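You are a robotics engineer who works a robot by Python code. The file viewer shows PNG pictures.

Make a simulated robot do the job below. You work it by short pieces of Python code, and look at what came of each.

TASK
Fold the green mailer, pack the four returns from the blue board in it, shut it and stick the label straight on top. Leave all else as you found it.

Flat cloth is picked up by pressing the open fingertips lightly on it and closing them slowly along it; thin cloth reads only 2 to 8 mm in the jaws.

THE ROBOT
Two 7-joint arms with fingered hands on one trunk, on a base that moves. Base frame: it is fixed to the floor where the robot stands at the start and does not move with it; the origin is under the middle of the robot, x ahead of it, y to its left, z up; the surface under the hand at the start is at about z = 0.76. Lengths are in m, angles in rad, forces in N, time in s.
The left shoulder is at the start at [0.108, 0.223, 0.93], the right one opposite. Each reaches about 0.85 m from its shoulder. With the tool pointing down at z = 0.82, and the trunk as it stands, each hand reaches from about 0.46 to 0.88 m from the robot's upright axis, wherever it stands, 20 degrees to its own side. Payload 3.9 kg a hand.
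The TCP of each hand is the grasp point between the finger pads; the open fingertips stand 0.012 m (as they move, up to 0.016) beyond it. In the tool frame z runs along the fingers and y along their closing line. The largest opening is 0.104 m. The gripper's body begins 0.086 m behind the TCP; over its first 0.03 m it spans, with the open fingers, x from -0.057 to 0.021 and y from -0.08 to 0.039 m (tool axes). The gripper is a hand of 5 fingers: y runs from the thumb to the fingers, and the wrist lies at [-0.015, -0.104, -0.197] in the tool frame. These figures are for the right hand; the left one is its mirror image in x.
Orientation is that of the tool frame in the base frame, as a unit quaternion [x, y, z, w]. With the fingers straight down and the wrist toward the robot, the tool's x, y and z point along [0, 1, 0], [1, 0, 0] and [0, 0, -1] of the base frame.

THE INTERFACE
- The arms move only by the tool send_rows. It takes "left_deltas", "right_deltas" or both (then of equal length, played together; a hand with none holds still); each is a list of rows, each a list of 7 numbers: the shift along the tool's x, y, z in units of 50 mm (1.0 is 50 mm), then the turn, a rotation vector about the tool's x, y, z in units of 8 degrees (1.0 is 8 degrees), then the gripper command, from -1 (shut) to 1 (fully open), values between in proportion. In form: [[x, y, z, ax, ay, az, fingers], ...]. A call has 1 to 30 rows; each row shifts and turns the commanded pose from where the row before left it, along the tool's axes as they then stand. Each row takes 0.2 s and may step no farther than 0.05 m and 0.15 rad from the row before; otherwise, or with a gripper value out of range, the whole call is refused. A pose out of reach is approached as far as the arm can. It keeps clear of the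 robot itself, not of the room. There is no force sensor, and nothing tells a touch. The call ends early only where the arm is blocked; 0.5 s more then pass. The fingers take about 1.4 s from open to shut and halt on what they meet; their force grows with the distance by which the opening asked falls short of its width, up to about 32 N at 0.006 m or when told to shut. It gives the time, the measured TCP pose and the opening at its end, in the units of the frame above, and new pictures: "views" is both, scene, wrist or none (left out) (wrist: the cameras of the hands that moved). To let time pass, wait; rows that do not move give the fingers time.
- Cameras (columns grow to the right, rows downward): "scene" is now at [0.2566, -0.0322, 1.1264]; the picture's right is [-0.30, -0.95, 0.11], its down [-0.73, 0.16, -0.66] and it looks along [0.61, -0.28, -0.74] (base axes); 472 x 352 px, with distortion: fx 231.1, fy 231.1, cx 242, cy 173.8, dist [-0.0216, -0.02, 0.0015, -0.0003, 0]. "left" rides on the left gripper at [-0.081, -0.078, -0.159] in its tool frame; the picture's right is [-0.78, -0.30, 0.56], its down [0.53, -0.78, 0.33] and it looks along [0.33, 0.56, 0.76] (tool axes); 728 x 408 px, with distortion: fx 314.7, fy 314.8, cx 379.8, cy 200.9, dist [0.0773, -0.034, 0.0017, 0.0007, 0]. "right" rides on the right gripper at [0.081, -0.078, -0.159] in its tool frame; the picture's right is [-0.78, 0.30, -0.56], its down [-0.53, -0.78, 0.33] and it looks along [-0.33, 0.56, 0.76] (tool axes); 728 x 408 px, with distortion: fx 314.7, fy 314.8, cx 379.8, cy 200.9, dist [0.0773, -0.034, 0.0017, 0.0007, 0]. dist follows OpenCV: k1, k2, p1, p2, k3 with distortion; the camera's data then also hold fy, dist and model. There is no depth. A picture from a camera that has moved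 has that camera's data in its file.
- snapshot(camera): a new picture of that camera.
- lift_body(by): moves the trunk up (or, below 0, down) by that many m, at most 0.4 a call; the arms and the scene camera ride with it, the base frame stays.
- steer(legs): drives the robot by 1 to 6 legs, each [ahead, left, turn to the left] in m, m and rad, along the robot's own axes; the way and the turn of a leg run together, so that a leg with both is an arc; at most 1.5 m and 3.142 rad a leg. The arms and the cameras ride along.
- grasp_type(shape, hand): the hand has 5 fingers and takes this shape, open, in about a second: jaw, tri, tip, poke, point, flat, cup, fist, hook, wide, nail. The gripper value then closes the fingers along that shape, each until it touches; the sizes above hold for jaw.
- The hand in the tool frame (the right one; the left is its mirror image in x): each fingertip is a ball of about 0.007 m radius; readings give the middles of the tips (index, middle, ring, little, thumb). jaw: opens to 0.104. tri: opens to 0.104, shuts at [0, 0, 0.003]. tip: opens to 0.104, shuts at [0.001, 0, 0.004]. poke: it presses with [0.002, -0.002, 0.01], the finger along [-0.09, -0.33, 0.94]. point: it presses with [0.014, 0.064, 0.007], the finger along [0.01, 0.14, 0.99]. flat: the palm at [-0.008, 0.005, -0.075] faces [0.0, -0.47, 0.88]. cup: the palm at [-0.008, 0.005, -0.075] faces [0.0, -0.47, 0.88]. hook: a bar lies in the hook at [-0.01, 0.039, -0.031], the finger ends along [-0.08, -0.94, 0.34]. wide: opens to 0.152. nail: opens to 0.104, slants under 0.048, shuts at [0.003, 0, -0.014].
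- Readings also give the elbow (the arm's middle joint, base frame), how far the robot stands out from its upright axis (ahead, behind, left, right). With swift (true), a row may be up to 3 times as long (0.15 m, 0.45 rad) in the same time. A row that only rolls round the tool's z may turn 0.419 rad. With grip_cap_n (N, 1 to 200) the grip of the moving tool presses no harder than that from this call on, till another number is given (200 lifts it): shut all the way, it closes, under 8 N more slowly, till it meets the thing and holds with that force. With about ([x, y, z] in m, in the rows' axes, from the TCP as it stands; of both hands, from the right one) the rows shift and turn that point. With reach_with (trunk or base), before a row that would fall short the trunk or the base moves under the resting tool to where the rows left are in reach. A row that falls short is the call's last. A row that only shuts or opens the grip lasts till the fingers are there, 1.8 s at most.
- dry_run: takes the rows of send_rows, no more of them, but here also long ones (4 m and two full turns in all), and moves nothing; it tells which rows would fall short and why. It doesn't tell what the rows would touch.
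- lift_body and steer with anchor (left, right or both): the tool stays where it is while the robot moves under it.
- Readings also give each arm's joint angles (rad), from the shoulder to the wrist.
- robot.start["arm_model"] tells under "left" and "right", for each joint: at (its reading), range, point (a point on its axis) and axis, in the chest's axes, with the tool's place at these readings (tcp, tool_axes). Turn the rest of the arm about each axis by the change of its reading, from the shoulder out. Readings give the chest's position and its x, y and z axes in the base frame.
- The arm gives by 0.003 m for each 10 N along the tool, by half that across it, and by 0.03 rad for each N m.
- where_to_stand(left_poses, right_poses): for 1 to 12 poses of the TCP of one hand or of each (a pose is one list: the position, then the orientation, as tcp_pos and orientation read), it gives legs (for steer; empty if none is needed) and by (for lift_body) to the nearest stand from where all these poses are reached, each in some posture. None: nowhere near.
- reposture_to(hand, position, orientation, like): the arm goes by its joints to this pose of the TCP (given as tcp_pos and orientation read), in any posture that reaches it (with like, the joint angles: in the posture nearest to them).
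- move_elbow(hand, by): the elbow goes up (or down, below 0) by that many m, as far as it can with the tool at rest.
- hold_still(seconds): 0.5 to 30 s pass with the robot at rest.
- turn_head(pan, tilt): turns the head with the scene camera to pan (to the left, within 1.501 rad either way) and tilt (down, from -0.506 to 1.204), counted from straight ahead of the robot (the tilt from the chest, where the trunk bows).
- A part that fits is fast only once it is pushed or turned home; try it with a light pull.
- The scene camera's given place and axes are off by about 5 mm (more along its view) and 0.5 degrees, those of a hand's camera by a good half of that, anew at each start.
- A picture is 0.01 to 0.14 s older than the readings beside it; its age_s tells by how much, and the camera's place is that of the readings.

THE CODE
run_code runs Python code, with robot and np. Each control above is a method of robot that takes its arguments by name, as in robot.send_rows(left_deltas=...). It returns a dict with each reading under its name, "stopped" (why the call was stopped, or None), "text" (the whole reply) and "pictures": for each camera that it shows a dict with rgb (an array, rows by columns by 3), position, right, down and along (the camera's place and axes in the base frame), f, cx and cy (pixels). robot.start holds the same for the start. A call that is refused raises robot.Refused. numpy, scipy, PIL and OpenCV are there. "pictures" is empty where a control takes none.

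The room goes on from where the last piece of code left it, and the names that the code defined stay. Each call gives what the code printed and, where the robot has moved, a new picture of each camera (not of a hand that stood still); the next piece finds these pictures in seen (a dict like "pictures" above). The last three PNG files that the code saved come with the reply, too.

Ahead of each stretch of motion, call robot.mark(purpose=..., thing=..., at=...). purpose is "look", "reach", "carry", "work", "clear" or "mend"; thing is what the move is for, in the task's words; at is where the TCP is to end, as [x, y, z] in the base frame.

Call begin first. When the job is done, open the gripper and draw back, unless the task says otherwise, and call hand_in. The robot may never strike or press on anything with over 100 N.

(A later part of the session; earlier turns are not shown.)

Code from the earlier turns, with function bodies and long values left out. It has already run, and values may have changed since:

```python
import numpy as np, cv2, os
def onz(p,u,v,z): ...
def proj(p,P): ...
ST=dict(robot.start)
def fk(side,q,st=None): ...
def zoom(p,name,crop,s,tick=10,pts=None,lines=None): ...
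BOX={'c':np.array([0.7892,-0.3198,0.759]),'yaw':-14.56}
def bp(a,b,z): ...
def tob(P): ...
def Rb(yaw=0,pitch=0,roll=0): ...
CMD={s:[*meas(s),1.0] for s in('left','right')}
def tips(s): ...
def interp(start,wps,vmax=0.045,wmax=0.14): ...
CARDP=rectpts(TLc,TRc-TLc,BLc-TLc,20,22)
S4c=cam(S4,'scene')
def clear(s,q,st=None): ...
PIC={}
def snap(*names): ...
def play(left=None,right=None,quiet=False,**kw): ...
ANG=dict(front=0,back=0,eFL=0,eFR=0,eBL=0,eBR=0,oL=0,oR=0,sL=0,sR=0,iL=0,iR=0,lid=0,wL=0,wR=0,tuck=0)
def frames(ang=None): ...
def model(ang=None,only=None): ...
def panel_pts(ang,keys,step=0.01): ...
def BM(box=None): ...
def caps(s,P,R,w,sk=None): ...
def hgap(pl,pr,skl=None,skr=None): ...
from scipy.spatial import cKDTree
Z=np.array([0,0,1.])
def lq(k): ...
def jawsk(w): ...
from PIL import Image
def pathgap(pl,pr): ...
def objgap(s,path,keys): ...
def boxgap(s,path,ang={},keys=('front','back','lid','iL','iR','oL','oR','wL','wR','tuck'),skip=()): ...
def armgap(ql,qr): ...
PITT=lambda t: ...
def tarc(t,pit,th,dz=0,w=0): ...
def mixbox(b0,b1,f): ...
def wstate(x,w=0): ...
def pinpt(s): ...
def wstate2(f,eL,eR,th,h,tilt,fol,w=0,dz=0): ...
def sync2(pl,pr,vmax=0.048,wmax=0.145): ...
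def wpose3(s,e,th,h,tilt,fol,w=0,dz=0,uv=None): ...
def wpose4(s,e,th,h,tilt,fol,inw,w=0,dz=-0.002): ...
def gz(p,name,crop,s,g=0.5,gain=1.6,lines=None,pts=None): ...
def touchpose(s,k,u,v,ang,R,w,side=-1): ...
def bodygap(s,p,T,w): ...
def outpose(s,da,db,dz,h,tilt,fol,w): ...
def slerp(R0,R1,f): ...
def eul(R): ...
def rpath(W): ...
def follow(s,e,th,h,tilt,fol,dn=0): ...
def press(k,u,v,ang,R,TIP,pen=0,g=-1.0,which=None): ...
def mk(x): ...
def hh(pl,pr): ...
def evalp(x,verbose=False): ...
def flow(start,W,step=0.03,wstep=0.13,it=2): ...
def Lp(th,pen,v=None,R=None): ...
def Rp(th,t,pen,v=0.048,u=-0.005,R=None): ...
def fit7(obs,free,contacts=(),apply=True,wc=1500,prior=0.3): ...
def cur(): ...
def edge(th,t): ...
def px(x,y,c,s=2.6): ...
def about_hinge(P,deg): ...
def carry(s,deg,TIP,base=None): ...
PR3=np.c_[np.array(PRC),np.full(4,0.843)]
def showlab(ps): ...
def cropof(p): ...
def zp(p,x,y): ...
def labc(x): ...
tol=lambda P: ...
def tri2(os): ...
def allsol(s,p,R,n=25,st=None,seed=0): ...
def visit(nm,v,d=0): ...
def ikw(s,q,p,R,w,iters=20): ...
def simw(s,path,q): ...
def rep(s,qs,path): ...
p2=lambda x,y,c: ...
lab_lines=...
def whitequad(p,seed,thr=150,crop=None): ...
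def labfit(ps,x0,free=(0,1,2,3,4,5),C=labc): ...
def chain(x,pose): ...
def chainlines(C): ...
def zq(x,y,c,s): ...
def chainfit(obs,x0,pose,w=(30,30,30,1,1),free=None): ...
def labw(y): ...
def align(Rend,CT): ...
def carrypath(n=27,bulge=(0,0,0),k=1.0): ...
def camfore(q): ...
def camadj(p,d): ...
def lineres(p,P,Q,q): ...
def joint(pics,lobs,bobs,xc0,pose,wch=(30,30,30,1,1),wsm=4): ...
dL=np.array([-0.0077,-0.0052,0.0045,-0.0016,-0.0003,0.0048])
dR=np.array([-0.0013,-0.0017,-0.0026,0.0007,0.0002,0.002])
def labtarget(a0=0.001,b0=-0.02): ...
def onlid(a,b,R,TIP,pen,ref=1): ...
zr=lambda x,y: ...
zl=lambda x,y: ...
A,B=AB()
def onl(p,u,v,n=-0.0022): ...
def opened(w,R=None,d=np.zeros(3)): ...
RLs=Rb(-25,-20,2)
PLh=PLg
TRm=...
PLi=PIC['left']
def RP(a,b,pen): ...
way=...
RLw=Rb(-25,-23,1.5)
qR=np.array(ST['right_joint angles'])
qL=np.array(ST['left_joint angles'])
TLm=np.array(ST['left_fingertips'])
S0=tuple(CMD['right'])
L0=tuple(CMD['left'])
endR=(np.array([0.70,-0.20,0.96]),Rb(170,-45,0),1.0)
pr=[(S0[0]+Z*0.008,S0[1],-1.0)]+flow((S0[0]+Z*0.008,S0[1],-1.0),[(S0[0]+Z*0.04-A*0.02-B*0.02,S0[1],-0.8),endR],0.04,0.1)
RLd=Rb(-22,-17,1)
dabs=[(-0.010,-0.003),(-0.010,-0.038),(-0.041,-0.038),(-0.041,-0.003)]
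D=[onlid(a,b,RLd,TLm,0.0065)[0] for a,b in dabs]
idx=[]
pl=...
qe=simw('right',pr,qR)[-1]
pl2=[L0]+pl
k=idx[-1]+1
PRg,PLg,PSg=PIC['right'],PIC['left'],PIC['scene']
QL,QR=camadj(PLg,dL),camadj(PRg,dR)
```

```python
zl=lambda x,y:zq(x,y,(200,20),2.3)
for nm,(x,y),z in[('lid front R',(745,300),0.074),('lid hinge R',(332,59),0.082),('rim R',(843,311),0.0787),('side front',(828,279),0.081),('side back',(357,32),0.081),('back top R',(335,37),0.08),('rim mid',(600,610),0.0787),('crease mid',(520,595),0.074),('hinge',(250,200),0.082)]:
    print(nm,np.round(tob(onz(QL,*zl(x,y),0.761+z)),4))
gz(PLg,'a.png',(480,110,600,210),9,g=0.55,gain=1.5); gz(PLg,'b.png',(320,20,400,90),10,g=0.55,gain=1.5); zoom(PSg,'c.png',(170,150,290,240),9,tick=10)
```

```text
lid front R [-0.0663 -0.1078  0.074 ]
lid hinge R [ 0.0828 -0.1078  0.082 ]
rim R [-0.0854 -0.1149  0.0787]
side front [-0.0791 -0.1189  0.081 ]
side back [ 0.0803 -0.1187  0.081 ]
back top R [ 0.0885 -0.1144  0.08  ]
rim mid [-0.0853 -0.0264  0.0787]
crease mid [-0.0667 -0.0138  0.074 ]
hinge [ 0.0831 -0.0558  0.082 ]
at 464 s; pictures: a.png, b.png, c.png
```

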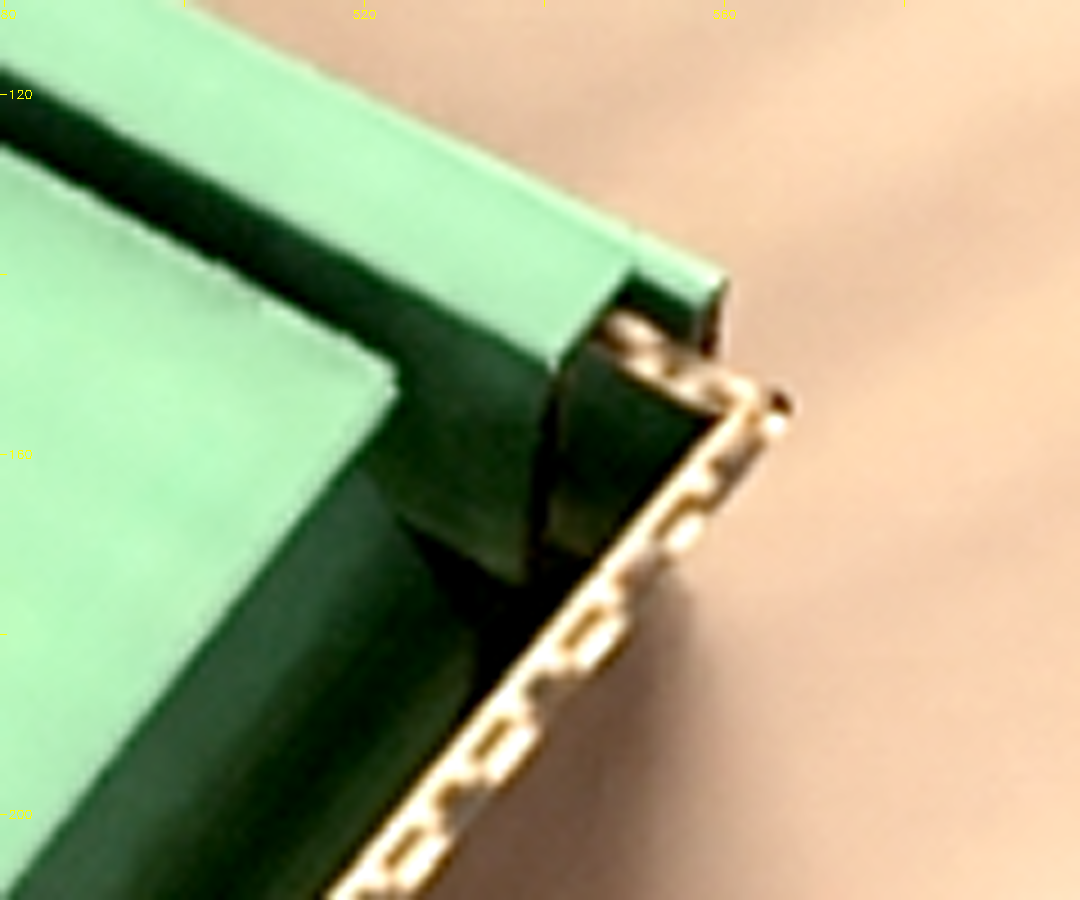

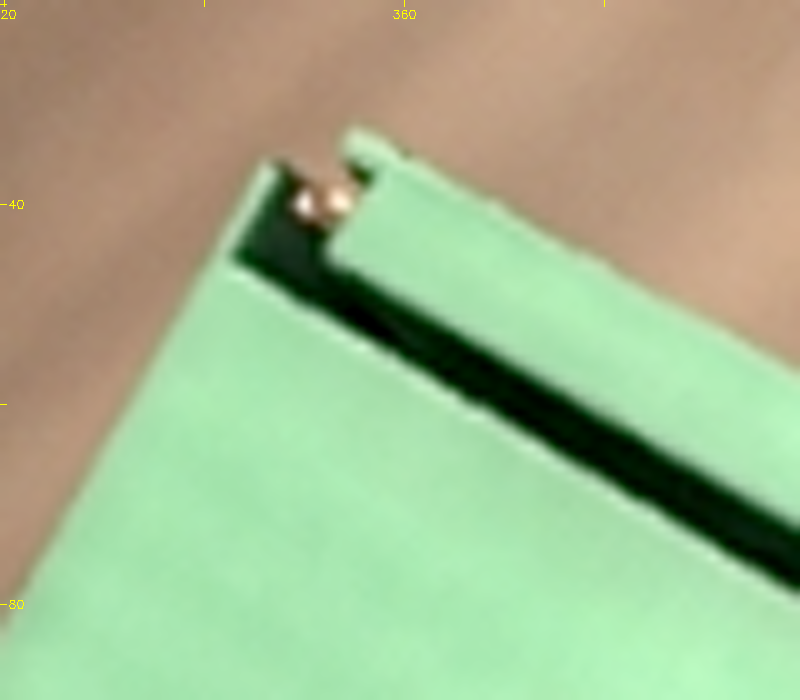

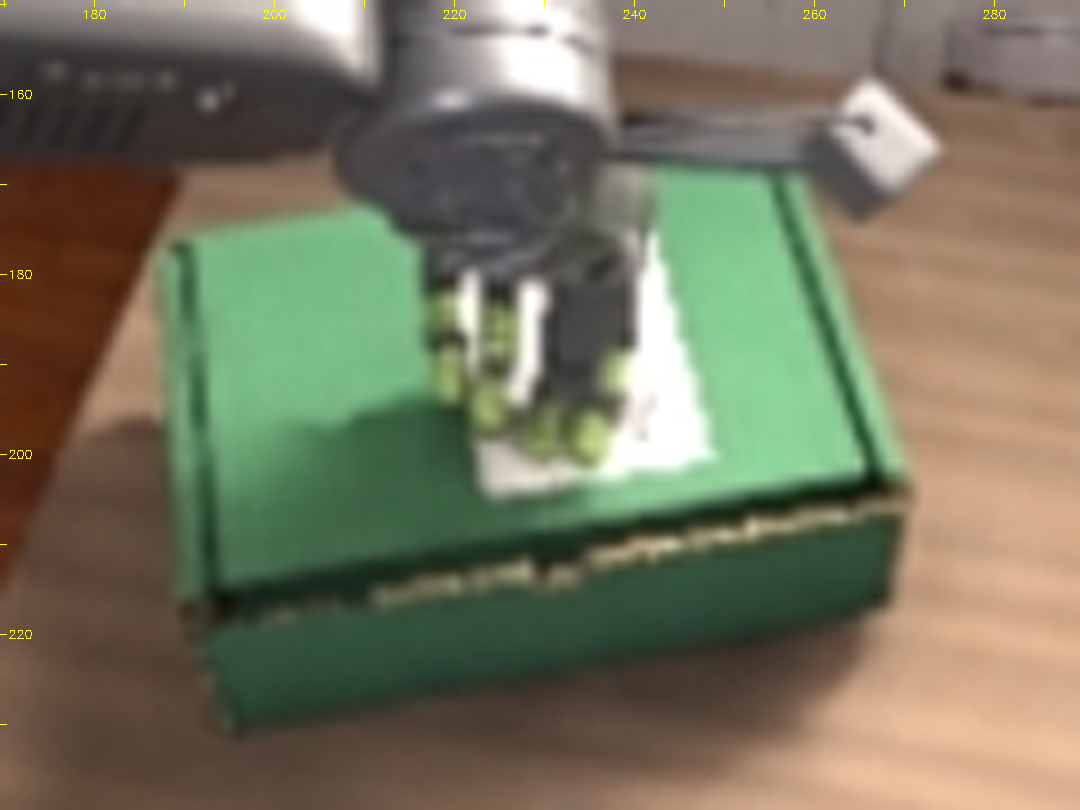

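```python
from scipy.ndimage import map_coordinates
def topview(p,th,res=0.0002,ar=(-0.095,0.095),br=(-0.125,0.03)):
    a=np.arange(ar[1],ar[0],-res); b=np.arange(br[1],br[0],-res); AA,BB=np.meshgrid(a,b,indexing='ij')
    zz=0.0824+(AA-0.078)*np.tan(np.radians(th-90)); P=BOX['c']+AA[...,None]*A+BB[...,None]*B+zz[...,None]*Z
    uv=proj(p,P.reshape(-1,3)); im=np.stack([map_coordinates(np.asarray(p['rgb'],float)[...,c],[uv[:,1],uv[:,0]],order=1) for c in range(3)],-1).reshape(AA.shape+(3,))
    return im,a,b
ims=[]
for nm,p,th in[('clamped',PLh,93),('stroke1',PLi,93.3),('now',PLg,93.5)]:
    im,a,b=topview(camadj(p,dL),th); out=[nm]
    j=np.argmin(abs(b+0.051)); col=im[:,j-8:j+8].mean(1); w=col.min(1)>185; g=(col[:,1]-col[:,0]>35)&(col[:,1]>125)
    lid=np.where(g|w)[0]; seg=np.split(lid,np.where(np.diff(lid)>12)[0]+1); lid=max(seg,key=len)
    print(nm,'label far %.4f near %.4f | lid back %.4f front %.4f'%(a[np.where(w)[0][0]],a[np.where(w)[0][-1]],a[lid[0]],a[lid[-1]]))
    ims.append(im[::2,::2])
Image.fromarray(np.hstack(ims).astype(np.uint8)).save('a.png')
```

```text
clamped label far 0.0566 near -0.0542 | lid back 0.0566 front -0.0542
stroke1 label far 0.0580 near -0.0940 | lid back 0.0580 front -0.0456
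now label far 0.0640 near -0.0512 | lid back 0.0832 front -0.0668
at 464 s; pictures: a.png
```

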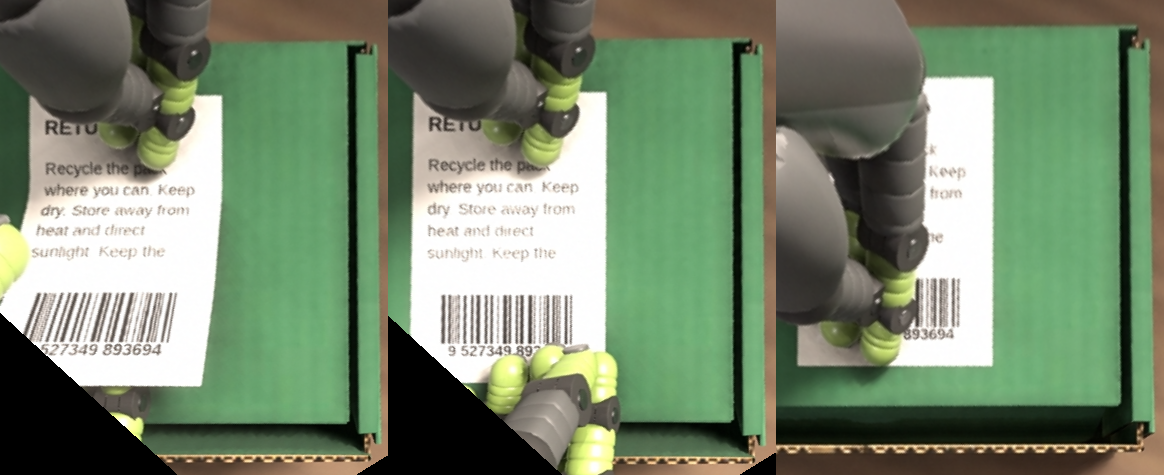

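```python
ANG.update(back=86.5,lid=96.8,front=85.0,tuck=78); BOX['c']=BOX['c']+A*0.0005
qR=np.array(ST['right_joint angles']); qL=np.array(ST['left_joint angles']); TLm=np.array(ST['left_fingertips'])
S0=tuple(CMD['right']); L0=tuple(CMD['left'])
TB=cKDTree(panel_pts({},['back','lid'],0.003)); TF=cKDTree(panel_pts({},['front'],0.003))
for yw,pt,rl in[(-15,-25,0),(-22,-25,0),(-22,-20,0),(-22,-30,0)]:
    R=Rb(yw,pt,rl); y,i=press('back',0.0,0.063,{},R,TLm,0,which=0); q=simw('left',interp(L0,[y]),qL)[-1]
    print('L',(yw,pt,rl),i,np.round(tob(y[0]),4),bodygap('left',y,TB,0.0),boxgap('left',[y],{},('back','lid')),np.round(q,2),'err %.4f'%np.linalg.norm(fk('left',q)[0]-y[0]))
for yw,pt,rl in[(180,-55,0),(180,-65,0),(180,-72,0),(172,-65,0)]:
    R=Rb(yw,pt,rl); y,i=press('front',0.0,0.057,{},R,TRm,0,which=1); p_=interp(S0,[y]); qs=simw('right',p_,qR)
    print('R',(yw,pt,rl),i,np.round(tob(y[0]),4),bodygap('right',y,TF,0.0),boxgap('right',[y],{},('front',)),rep('right',qs,p_),objgap('right',p_,['printer']),'low %.3f'%(lambda c:(c[0][:,2]-c[1]).min())(caps('right',y[0],y[1],0,jawsk)))
```

```text
L (-15, -25, 0) 0 [0.0963 0.0062 0.0637] (0.01, 't') (-0.007, 'ttip', 0) [ 1.45  0.14 -1.9   0.6   1.67 -1.07  0.54] err 0.0000
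L (-22, -25, 0) 0 [0.097  0.0055 0.0637] (0.011, 't') (-0.005, 'ttip', 0) [ 1.45  0.13 -1.9   0.57  1.7  -1.07  0.38] err 0.0001
L (-22, -20, 0) 0 [0.097  0.0055 0.064 ] (0.01, 't') (-0.006, 'ttip', 0) [ 1.47  0.22 -1.91  0.78  1.59 -0.97  0.54] err 0.0000
L (-22, -30, 0) 0 [0.0969 0.0056 0.0634] (0.012, 't') (-0.004, 'ttip', 0) [ 1.37 -0.11 -1.87  0.03  1.83 -1.21  0.07] err 0.0039
R (180, -55, 0) 0 [-0.0929 -0.0118  0.0633] (0.016, 'l') (-0.007, 'ttip', 0) card 0.170 prn 0.132 tab 0.153 marg 0.54 |q6| 1.21 err 0.000 q [ 1.38  0.14 -1.87  1.68  0.99 -1.21 -1.72] {'printer': (0.079, 'p', 4)} low 0.809
R (180, -65, 0) 0 [-0.0936 -0.0118  0.0632] (0.016, 'l') (-0.005, 'ttip', 0) card 0.163 prn 0.117 tab 0.140 marg 0.53 |q6| 1.22 err 0.000 q [ 1.34  0.16 -1.92  1.77  0.71 -1.22 -1.56] {'printer': (0.069, 'p', 4)} low 0.805
R (180, -72, 0) 0 [-0.0941 -0.0118  0.063 ] (0.017, 'l') (-0.004, 'ttip', 0) card 0.157 prn 0.106 tab 0.130 marg 0.50 |q6| 1.24 err 0.000 q [ 1.3   0.17 -1.95  1.81  0.52 -1.24 -1.46] {'printer': (0.064, 'p', 4)} low 0.800
R (172, -65, 0) 2 [-0.0958 -0.0115  0.0631] (0.013, 'l') (-0.003, 'ttip', 0) card 0.167 prn 0.121 tab 0.140 marg 0.51 |q6| 1.29 err 0.000 q [ 1.34  0.1  -1.91  1.74  0.73 -1.3  -1.42] {'printer': (0.07, 'p', 4)} low 0.805
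at 464 s; pictures: none, as the robot has not moved
```

```python
RLb=Rb(-20,-18,0); RRf=Rb(178,-58,2)
cL,_=press('back',0.0,0.063,{},RLb,TLm,0,which=0); cRt,_=press('front',0.0,0.057,{},RRf,TRm,0,which=1)
upL=(L0[0]+Z*0.014,L0[1],-1.0)
pl=[upL]+flow(upL,[(L0[0]+Z*0.035+A*0.02,L0[1],-1.0),(cL[0]+A*0.022+Z*0.055,RLb,-1.0),(cL[0]+A*0.012,RLb,-1.0)],0.03,0.1)
pr=flow(S0,[(cRt[0]-A*0.05+Z*0.045-B*0.03,RRf,-1.0),(cRt[0]-A*0.012,RRf,-1.0)],0.032,0.1)
pr=[(p,R,max(-1.0,1.0-(i+1)*0.3)) for i,(p,R,g) in enumerate(pr)]
print(len(pl),len(pr))
print(rep('left',simw('left',pl,qL),pl),[boxgap('left',[y],{},('back','lid'))[0] for y in pl])
print(rep('right',simw('right',pr,qR),pr),[boxgap('right',[y],{},('front','lid','oR'))[0] for y in pr],objgap('right',pr,['printer']),pathgap(pl,pr))
```

```text
8 9
card 0.530 prn 0.247 tab 0.176 marg 0.62 |q6| 0.94 err 0.000 q [ 1.47  0.22 -1.9   0.76  1.56 -0.94  0.57] [0.003, 0.018, 0.021, 0.022, 0.022, 0.023, 0.018, 0.004]
card 0.170 prn 0.123 tab 0.150 marg 0.48 |q6| 1.27 err 0.000 q [ 1.37  0.13 -1.89  1.74  0.89 -1.27 -1.57] [0.108, 0.093, 0.081, 0.072, 0.064, 0.054, 0.042, 0.023, 0.006] {'printer': (0.058, 'p', 6)} (0.078, 'c', 'p', 0)
at 464 s; pictures: none, as the robot has not moved
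```

```python
sh=lambda y,d:(y[0]+A*d,y[1],-1.0)
pl_=pl+[pl[-1]]+[sh(cL,0.006),sh(cL,0.001),sh(cL,-0.003)]
pr_=pr+[sh(cRt,-0.006),sh(cRt,-0.001),sh(cRt,0.003)]
robot.mark(purpose='mend',thing='back and front walls of the green mailer',at=[float(v) for v in cL[0]])
r=play(left=pl_,right=pr_,views='both'); print(np.round(tob(tips('left')),4)); print(np.round(tob(tips('right')),4))
PRj,PLj,PSj=PIC['right'],PIC['left'],PIC['scene']
def rectify(ps,name,th=93,br=(-0.135,0.135),ar=(-0.105,0.105)):
    ims=[]
    for p in ps:
        im,a,b=topview(p,th,0.0004,ar,br); im=np.ascontiguousarray(im.astype(np.uint8))
        for t in np.arange(-0.1,0.101,0.01):
            y=int(round((ar[1]-t)/0.0004)); cv2.line(im,(im.shape[1]-8,y),(im.shape[1],y),(255,255,0),1)
            if abs(round(t*100))%2==0: cv2.putText(im,'%d'%round(t*1000),(im.shape[1]-40,y+4),0,0.35,(255,255,0),1)
        ims.append(im)
    Image.fromarray(np.hstack(ims)).save(name)
rectify([camadj(PLj,dL),camadj(PRj,dR)],'a.png')
```

```text
t 466.6 stopped None
left tcp(box) [0.0962 0.0059 0.0648] off mm(a,b,z) [2.4 0.1 0.7] rot [-0.002 -0.006  0.001] w 0.0002
    q [1.461, 0.279, -1.857, 0.901, 1.449, -0.96, 0.677] clear [0.639 0.368 0.613 0.177]
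right tcp(box) [-0.0885 -0.0113  0.0633] off mm(a,b,z) [ 2.1  0.3 -0.2] rot [-0.003  0.004 -0.005] w 0.0
    q [1.375, 0.101, -1.892, 1.677, 0.918, -1.251, -1.599] clear [0.208 0.138 0.45  0.15 ]
[[ 0.0924 -0.0002  0.062 ]
 [ 0.0983  0.0159  0.0659]
 [ 0.1055  0.0319  0.0651]
 [ 0.1149  0.0439  0.076 ]
 [ 0.1104  0.0014  0.0644]]
[[-0.0881 -0.017   0.0568]
 [-0.0856  0.0003  0.0597]
 [-0.0882  0.0164  0.0594]
 [-0.0991  0.0313  0.0636]
 [-0.084  -0.0116  0.065 ]]
at 467 s; pictures: scene, right, left, a.png
```

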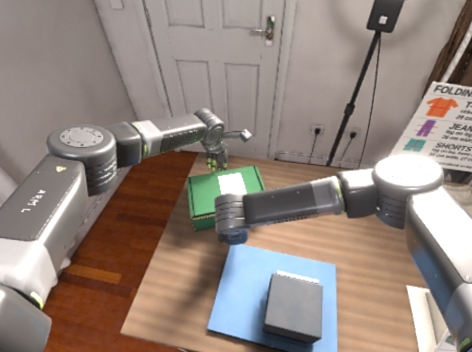

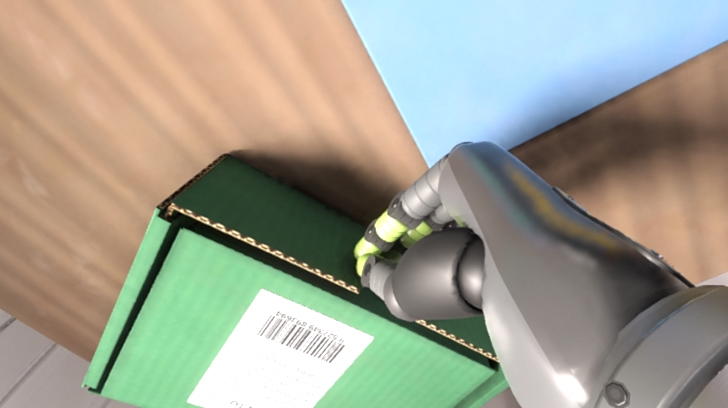

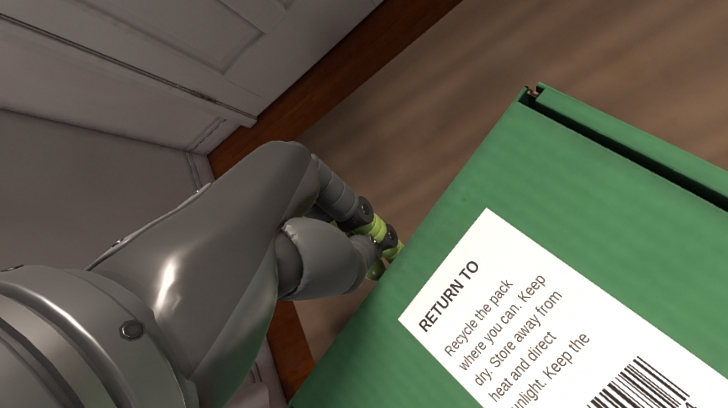

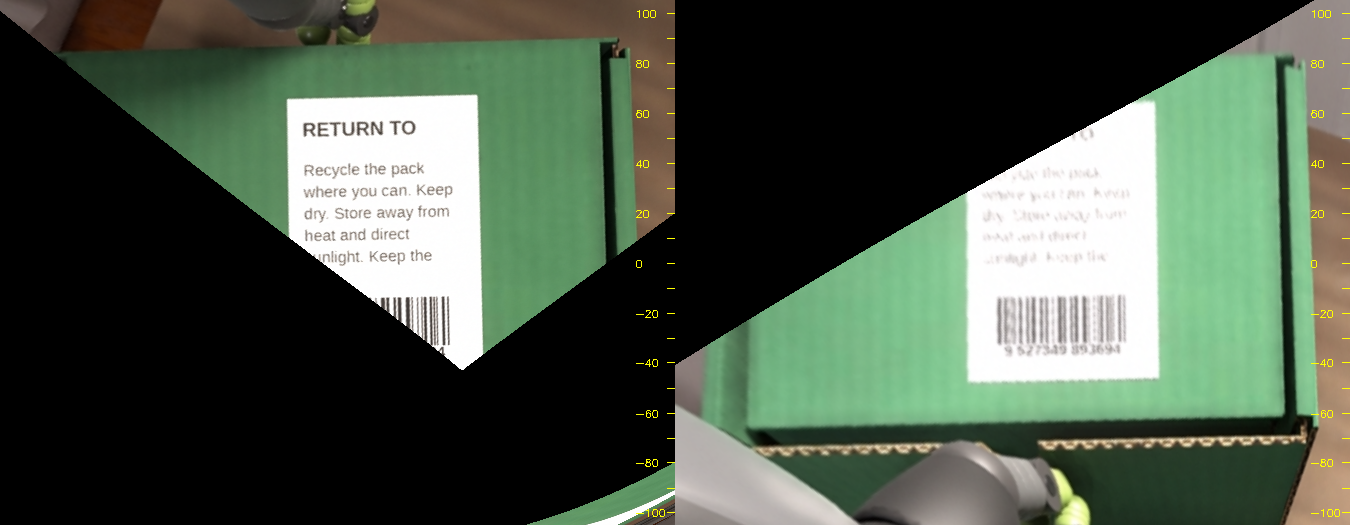

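```python
r=play(left=[sh(cL,-0.006),sh(cL,-0.009),sh(cL,-0.012),sh(cL,-0.013)],right=[sh(cRt,0.004),sh(cRt,0.005),sh(cRt,0.005),sh(cRt,0.005)],views='both'); snap('right')
print(np.round(tob(tips('left')),4)); print(np.round(tob(tips('right')),4))
PRj,PLj,PSj=PIC['right'],PIC['left'],PIC['scene']
rectify([camadj(PLj,dL),camadj(PRj,dR)],'a.png'); gz(PRj,'b.png',(130,170,250,270),9,g=0.6,gain=1.4); gz(PLj,'c.png',(490,60,600,150),9,g=0.6,gain=1.5)
```

```text
t 469.8 stopped None
left tcp(box) [0.0873 0.0059 0.0642] off mm(a,b,z) [3.5 0.2 0.1] rot [-0.002 -0.006  0.001] w 0.0002
    q [1.47, 0.305, -1.868, 0.972, 1.421, -0.96, 0.733] clear [0.632 0.36  0.614 0.177]
right tcp(box) [-0.0887 -0.0107  0.0625] off mm(a,b,z) [-0.1  0.9 -1. ] rot [-0.003  0.005 -0.002] w 0.0
    q [1.375, 0.101, -1.892, 1.674, 0.92, -1.248, -1.606] clear [0.208 0.138 0.45  0.149]
[[ 0.0835 -0.0002  0.0614]
 [ 0.0894  0.016   0.0653]
 [ 0.0966  0.0319  0.0645]
 [ 0.106   0.0439  0.0754]
 [ 0.1015  0.0015  0.0638]]
[[-0.0882 -0.0174  0.0563]
 [-0.0856  0.0001  0.0597]
 [-0.0862  0.0177  0.0615]
 [-0.0973  0.0315  0.0663]
 [-0.0873 -0.011   0.0638]]
at 470 s; pictures: scene, left, a.png, b.png, c.png
```

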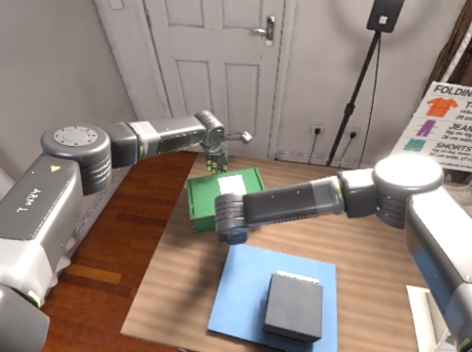

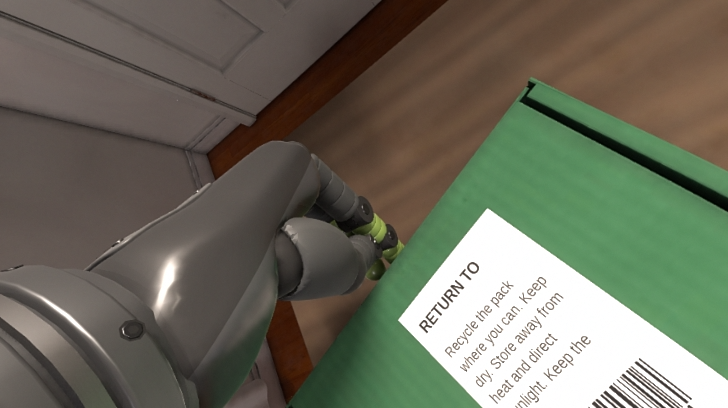

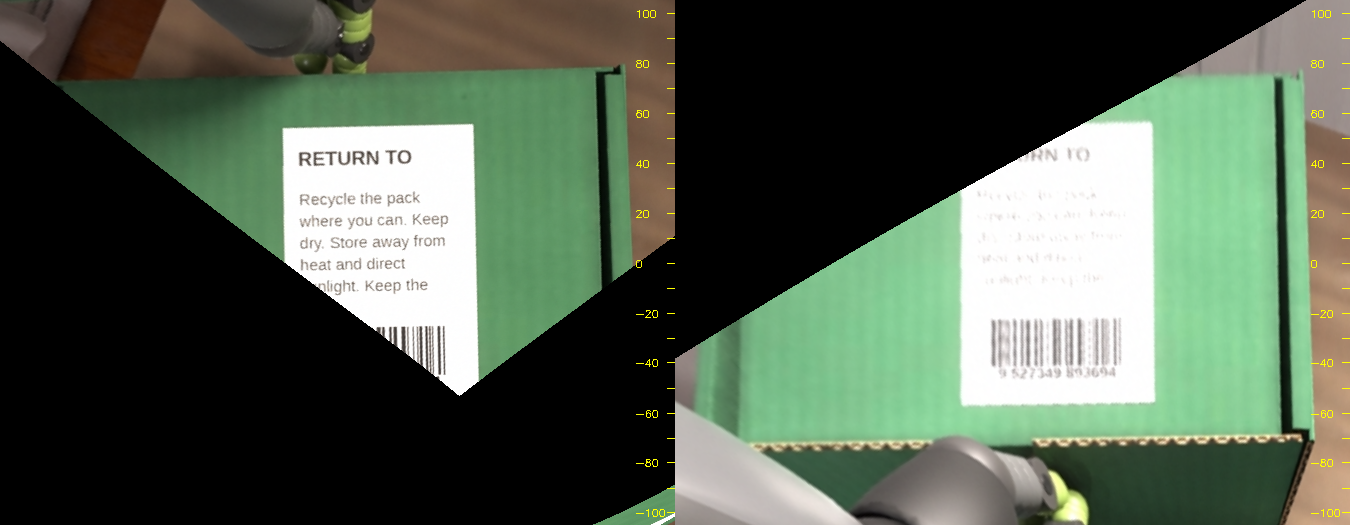

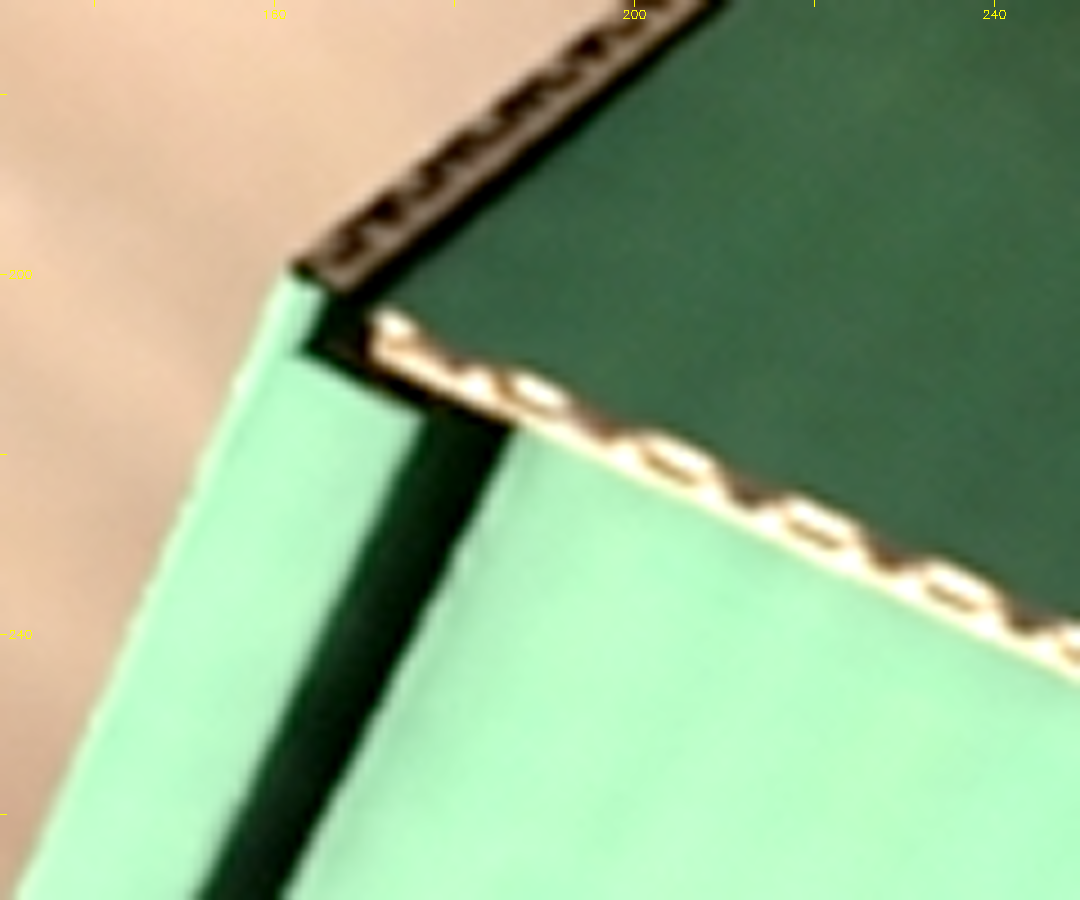

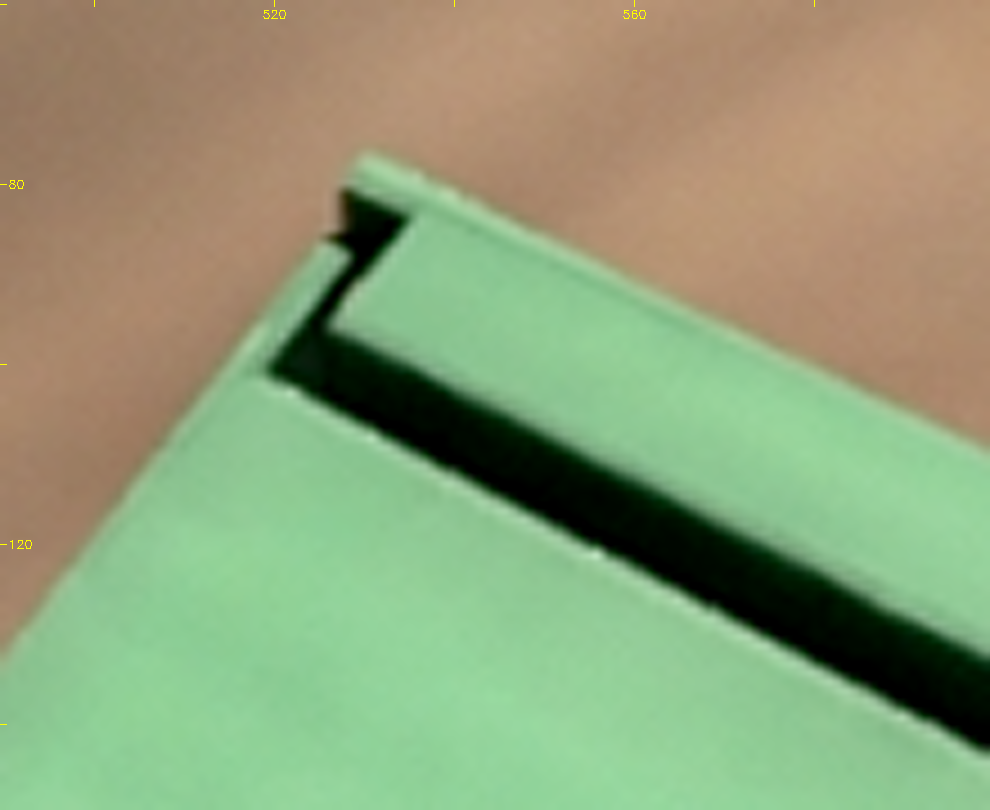

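```python
qR=np.array(ST['right_joint angles']); qL=np.array(ST['left_joint angles']); ANG.update(back=92.0,lid=91.0,front=88,tuck=85)
endL=(bp(0.0,0.19,0.21),Rb(-35,-5,0),1.0); endR=(np.array([0.66,-0.18,0.96]),Rb(170,-48,0),1.0)
a_=sh(cL,0.004); b_=sh(cRt,-0.012)
pl=[sh(cL,-0.010),sh(cL,-0.005),a_]+flow(a_,[(a_[0]+Z*0.06+A*0.004+B*0.015,RLb,-1.0),endL],0.04,0.1)
pr=[sh(cRt,0.001),sh(cRt,-0.005),b_]+flow(b_,[(b_[0]-A*0.02+Z*0.05-B*0.02,RRf,-1.0),endR],0.04,0.1)
print(len(pl),rep('left',simw('left',pl,qL),pl),[boxgap('left',[y],{},('back','lid','oL'))[0] for y in pl])
print(len(pr),rep('right',simw('right',pr,qR),pr),[boxgap('right',[y],{},('front','lid','oR'))[0] for y in pr],objgap('right',pr,['printer']),pathgap(pl,pr))
ok=min(clear('right',q)[0] for q in simw('right',pr,qR))>0.13 and min(boxgap('left',[y],{},('back','lid','oL'))[0] for y in pl[3:])>0.002
if ok:
    robot.mark(purpose='clear',thing='green mailer',at=[float(v) for v in endL[0]])
    r=play(left=pl,right=pr,views='both')
    PRk,PLk,PSk=PIC['right'],PIC['left'],PIC['scene']
    rectify([camadj(PLk,dL),PSk],'a.png'); zoom(PSk,'b.png',(170,150,290,240),9,tick=10)
```

```text
10 card 0.631 prn 0.360 tab 0.176 marg 0.56 |q6| 0.96 err 0.000 q [ 1.77  1.15 -1.83  1.95  1.29 -0.97  0.59] [-0.008, -0.005, 0.003, 0.019, 0.039, 0.051, 0.065, 0.079, 0.098, 0.119]
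10 card 0.177 prn 0.127 tab 0.150 marg 0.34 |q6| 1.25 err 0.000 q [ 1.68  0.76 -1.75  2.17  1.37 -1.38 -1.82] [-0.003, 0.003, 0.01, 0.028, 0.048, 0.067, 0.085, 0.104, 0.125, 0.149] {'printer': (0.071, 'i', 4)} (0.147, 't', 'ttip', 0)
t 473.3 stopped None
left tcp(box) [0.0006 0.1888 0.2098] off mm(a,b,z) [ 0.6 -1.2 -0.2] rot [ 0.002 -0.001  0.003] w 0.1031
    q [1.782, 1.145, -1.845, 1.948, 1.297, -0.963, 0.592] clear [0.704 0.44  0.806 0.318]
right tcp(box) [-0.1778 -0.1894  0.2003] off mm(a,b,z) [0.3 3.9 1.3] rot [-0.002  0.003 -0.001] w 0.0963
    q [1.682, 0.74, -1.742, 2.171, 1.368, -1.398, -1.808] clear [0.185 0.22  0.458 0.297]
at 473 s; pictures: scene, right, left, a.png, b.png
```

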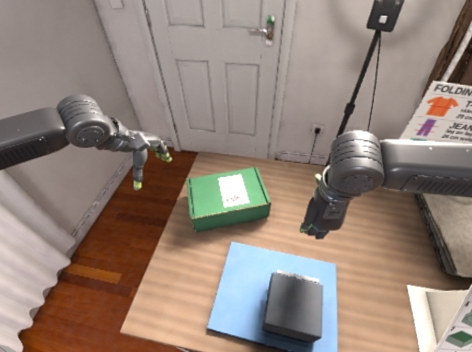

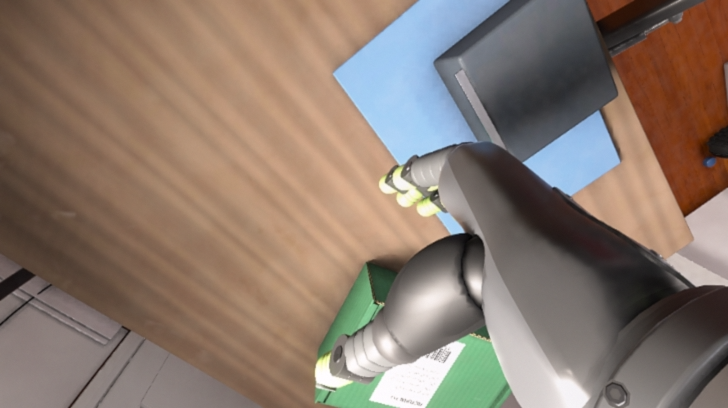

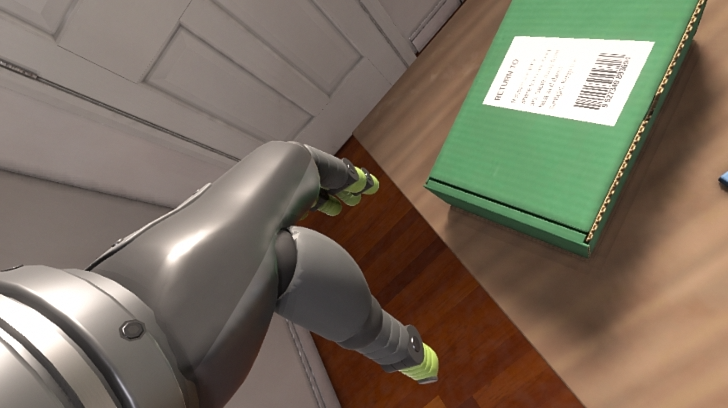

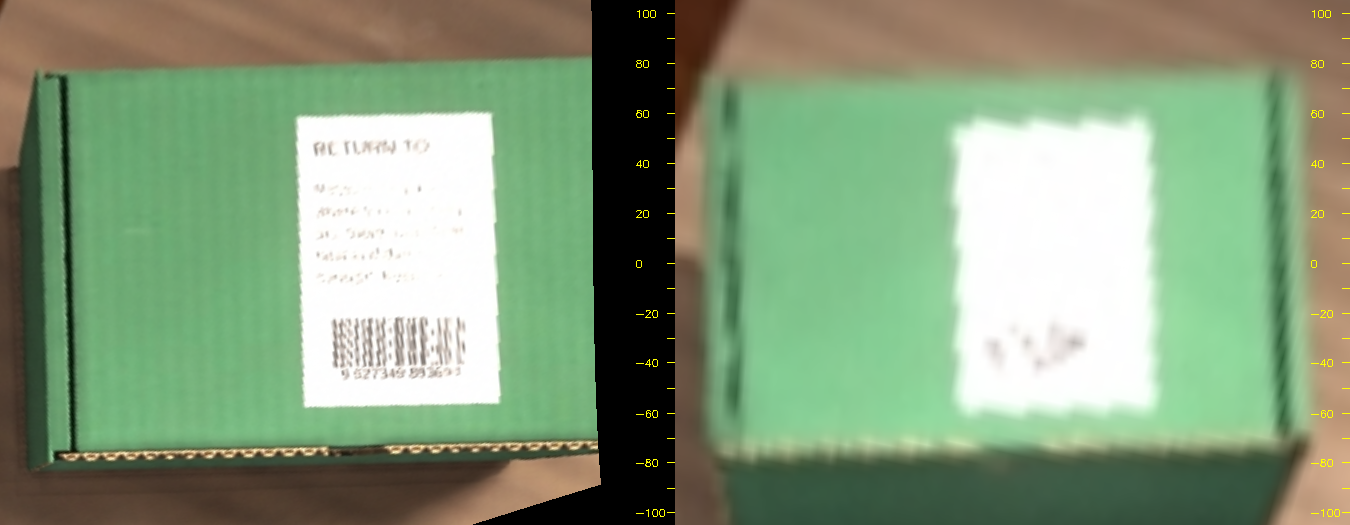

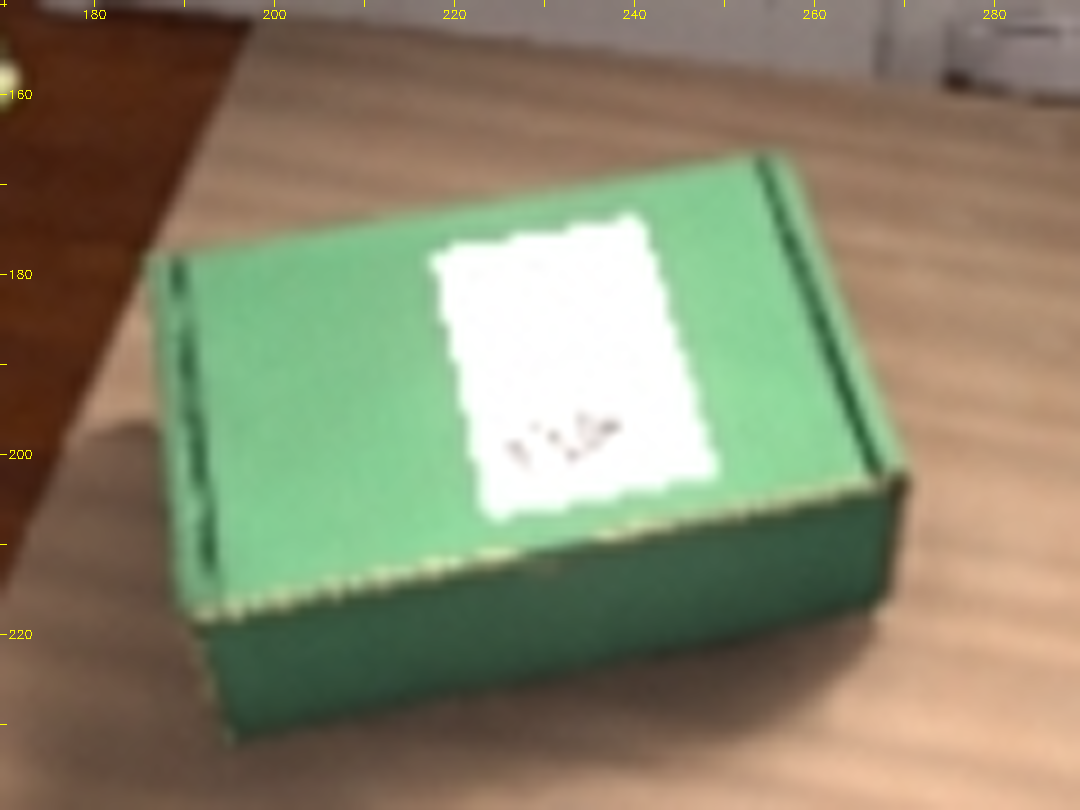

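```python
snap('scene'); PSk=PIC['scene']
# label angle against the lid's edges in the left camera's top view
im,a,b=topview(camadj(PLk,dL),92.5,0.0002,(-0.07,0.1),(-0.09,0.11)); w=im.min(2)>190; ys,xs=np.nonzero(w); rect=cv2.minAreaRect(np.c_[xs,ys].astype(np.float32)); print('label',np.round(np.array(rect[1])*0.0002,4),'angle %.2f'%((rect[2]+45)%90-45))
g=(im[...,1]-im[...,0]>25); cols=np.arange(100,900,20); top=[np.argmax(g[:,c]) for c in cols]; print('lid back edge angle %.2f'%np.degrees(np.arctan(np.polyfit(cols,top,1)[0])))
def top2(p,z,xr,yr,res=0.001):
    X,Y=np.meshgrid(np.arange(xr[1],xr[0],-res),np.arange(yr[1],yr[0],-res),indexing='ij'); P=np.stack([X,Y,np.full_like(X,z)],-1).reshape(-1,3); uv=proj(p,P)
    return np.stack([map_coordinates(np.asarray(p['rgb'],float)[...,c],[uv[:,1],uv[:,0]],order=1) for c in range(3)],-1).reshape(X.shape+(3,)).astype(np.uint8)
Image.fromarray(np.hstack([top2(p,0.765,(0.2,0.8),(-0.55,0.2)) for p in(S4c,PSk)])).save('a.png')
zoom(PSk,'b.png',(190,170,472,352),4,tick=20,lines=lab_lines(PR3),pts=CARDP[::3])
zoom(S4c,'c.png',(0,0,472,352),2.4,tick=20,lines=lab_lines(PR3),pts=CARDP[::3])
```

```text
label [0.1168 0.0788] angle -1.20
lid back edge angle -1.53
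at 475 s; pictures: a.png, b.png, c.png
```

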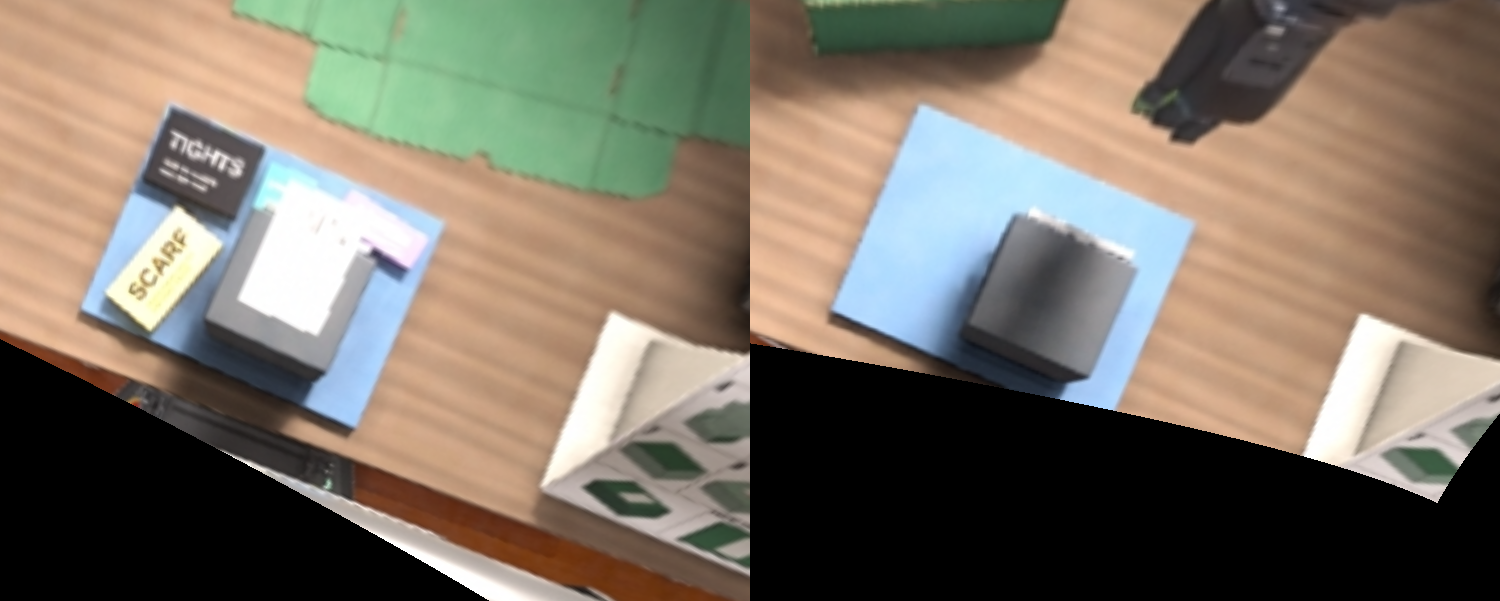

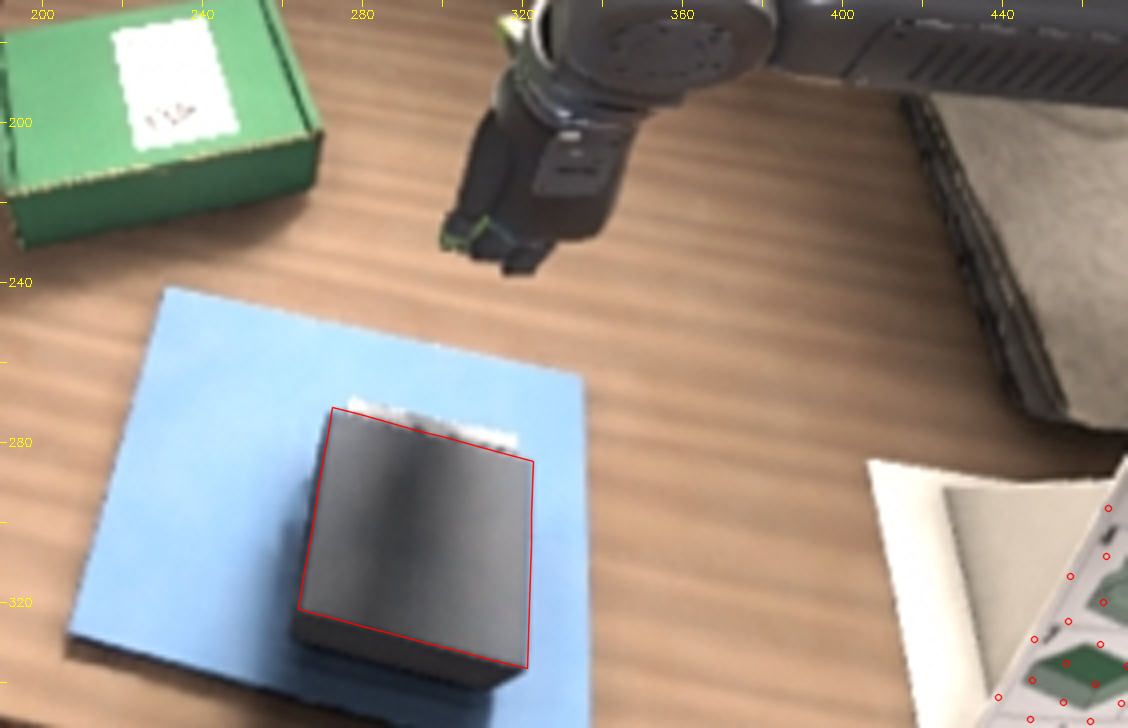

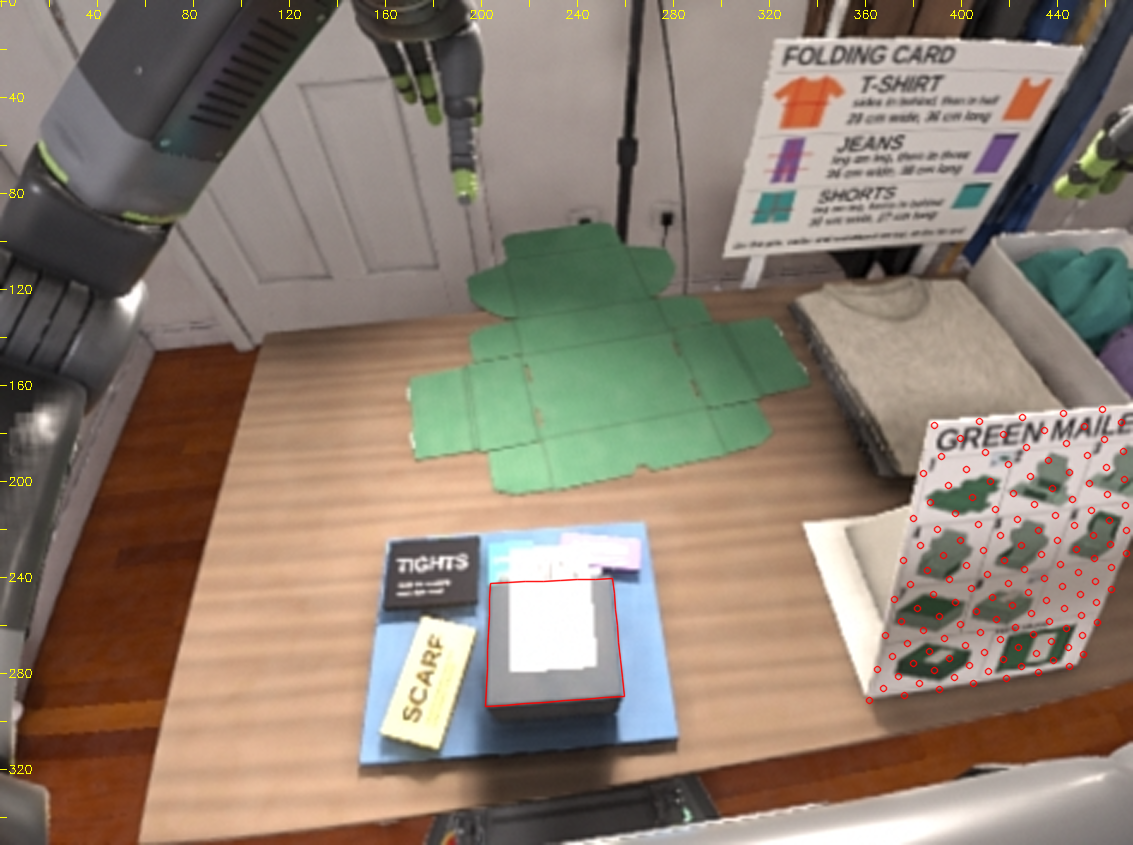

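Request:
hand_in()

```text
Handed in.
```

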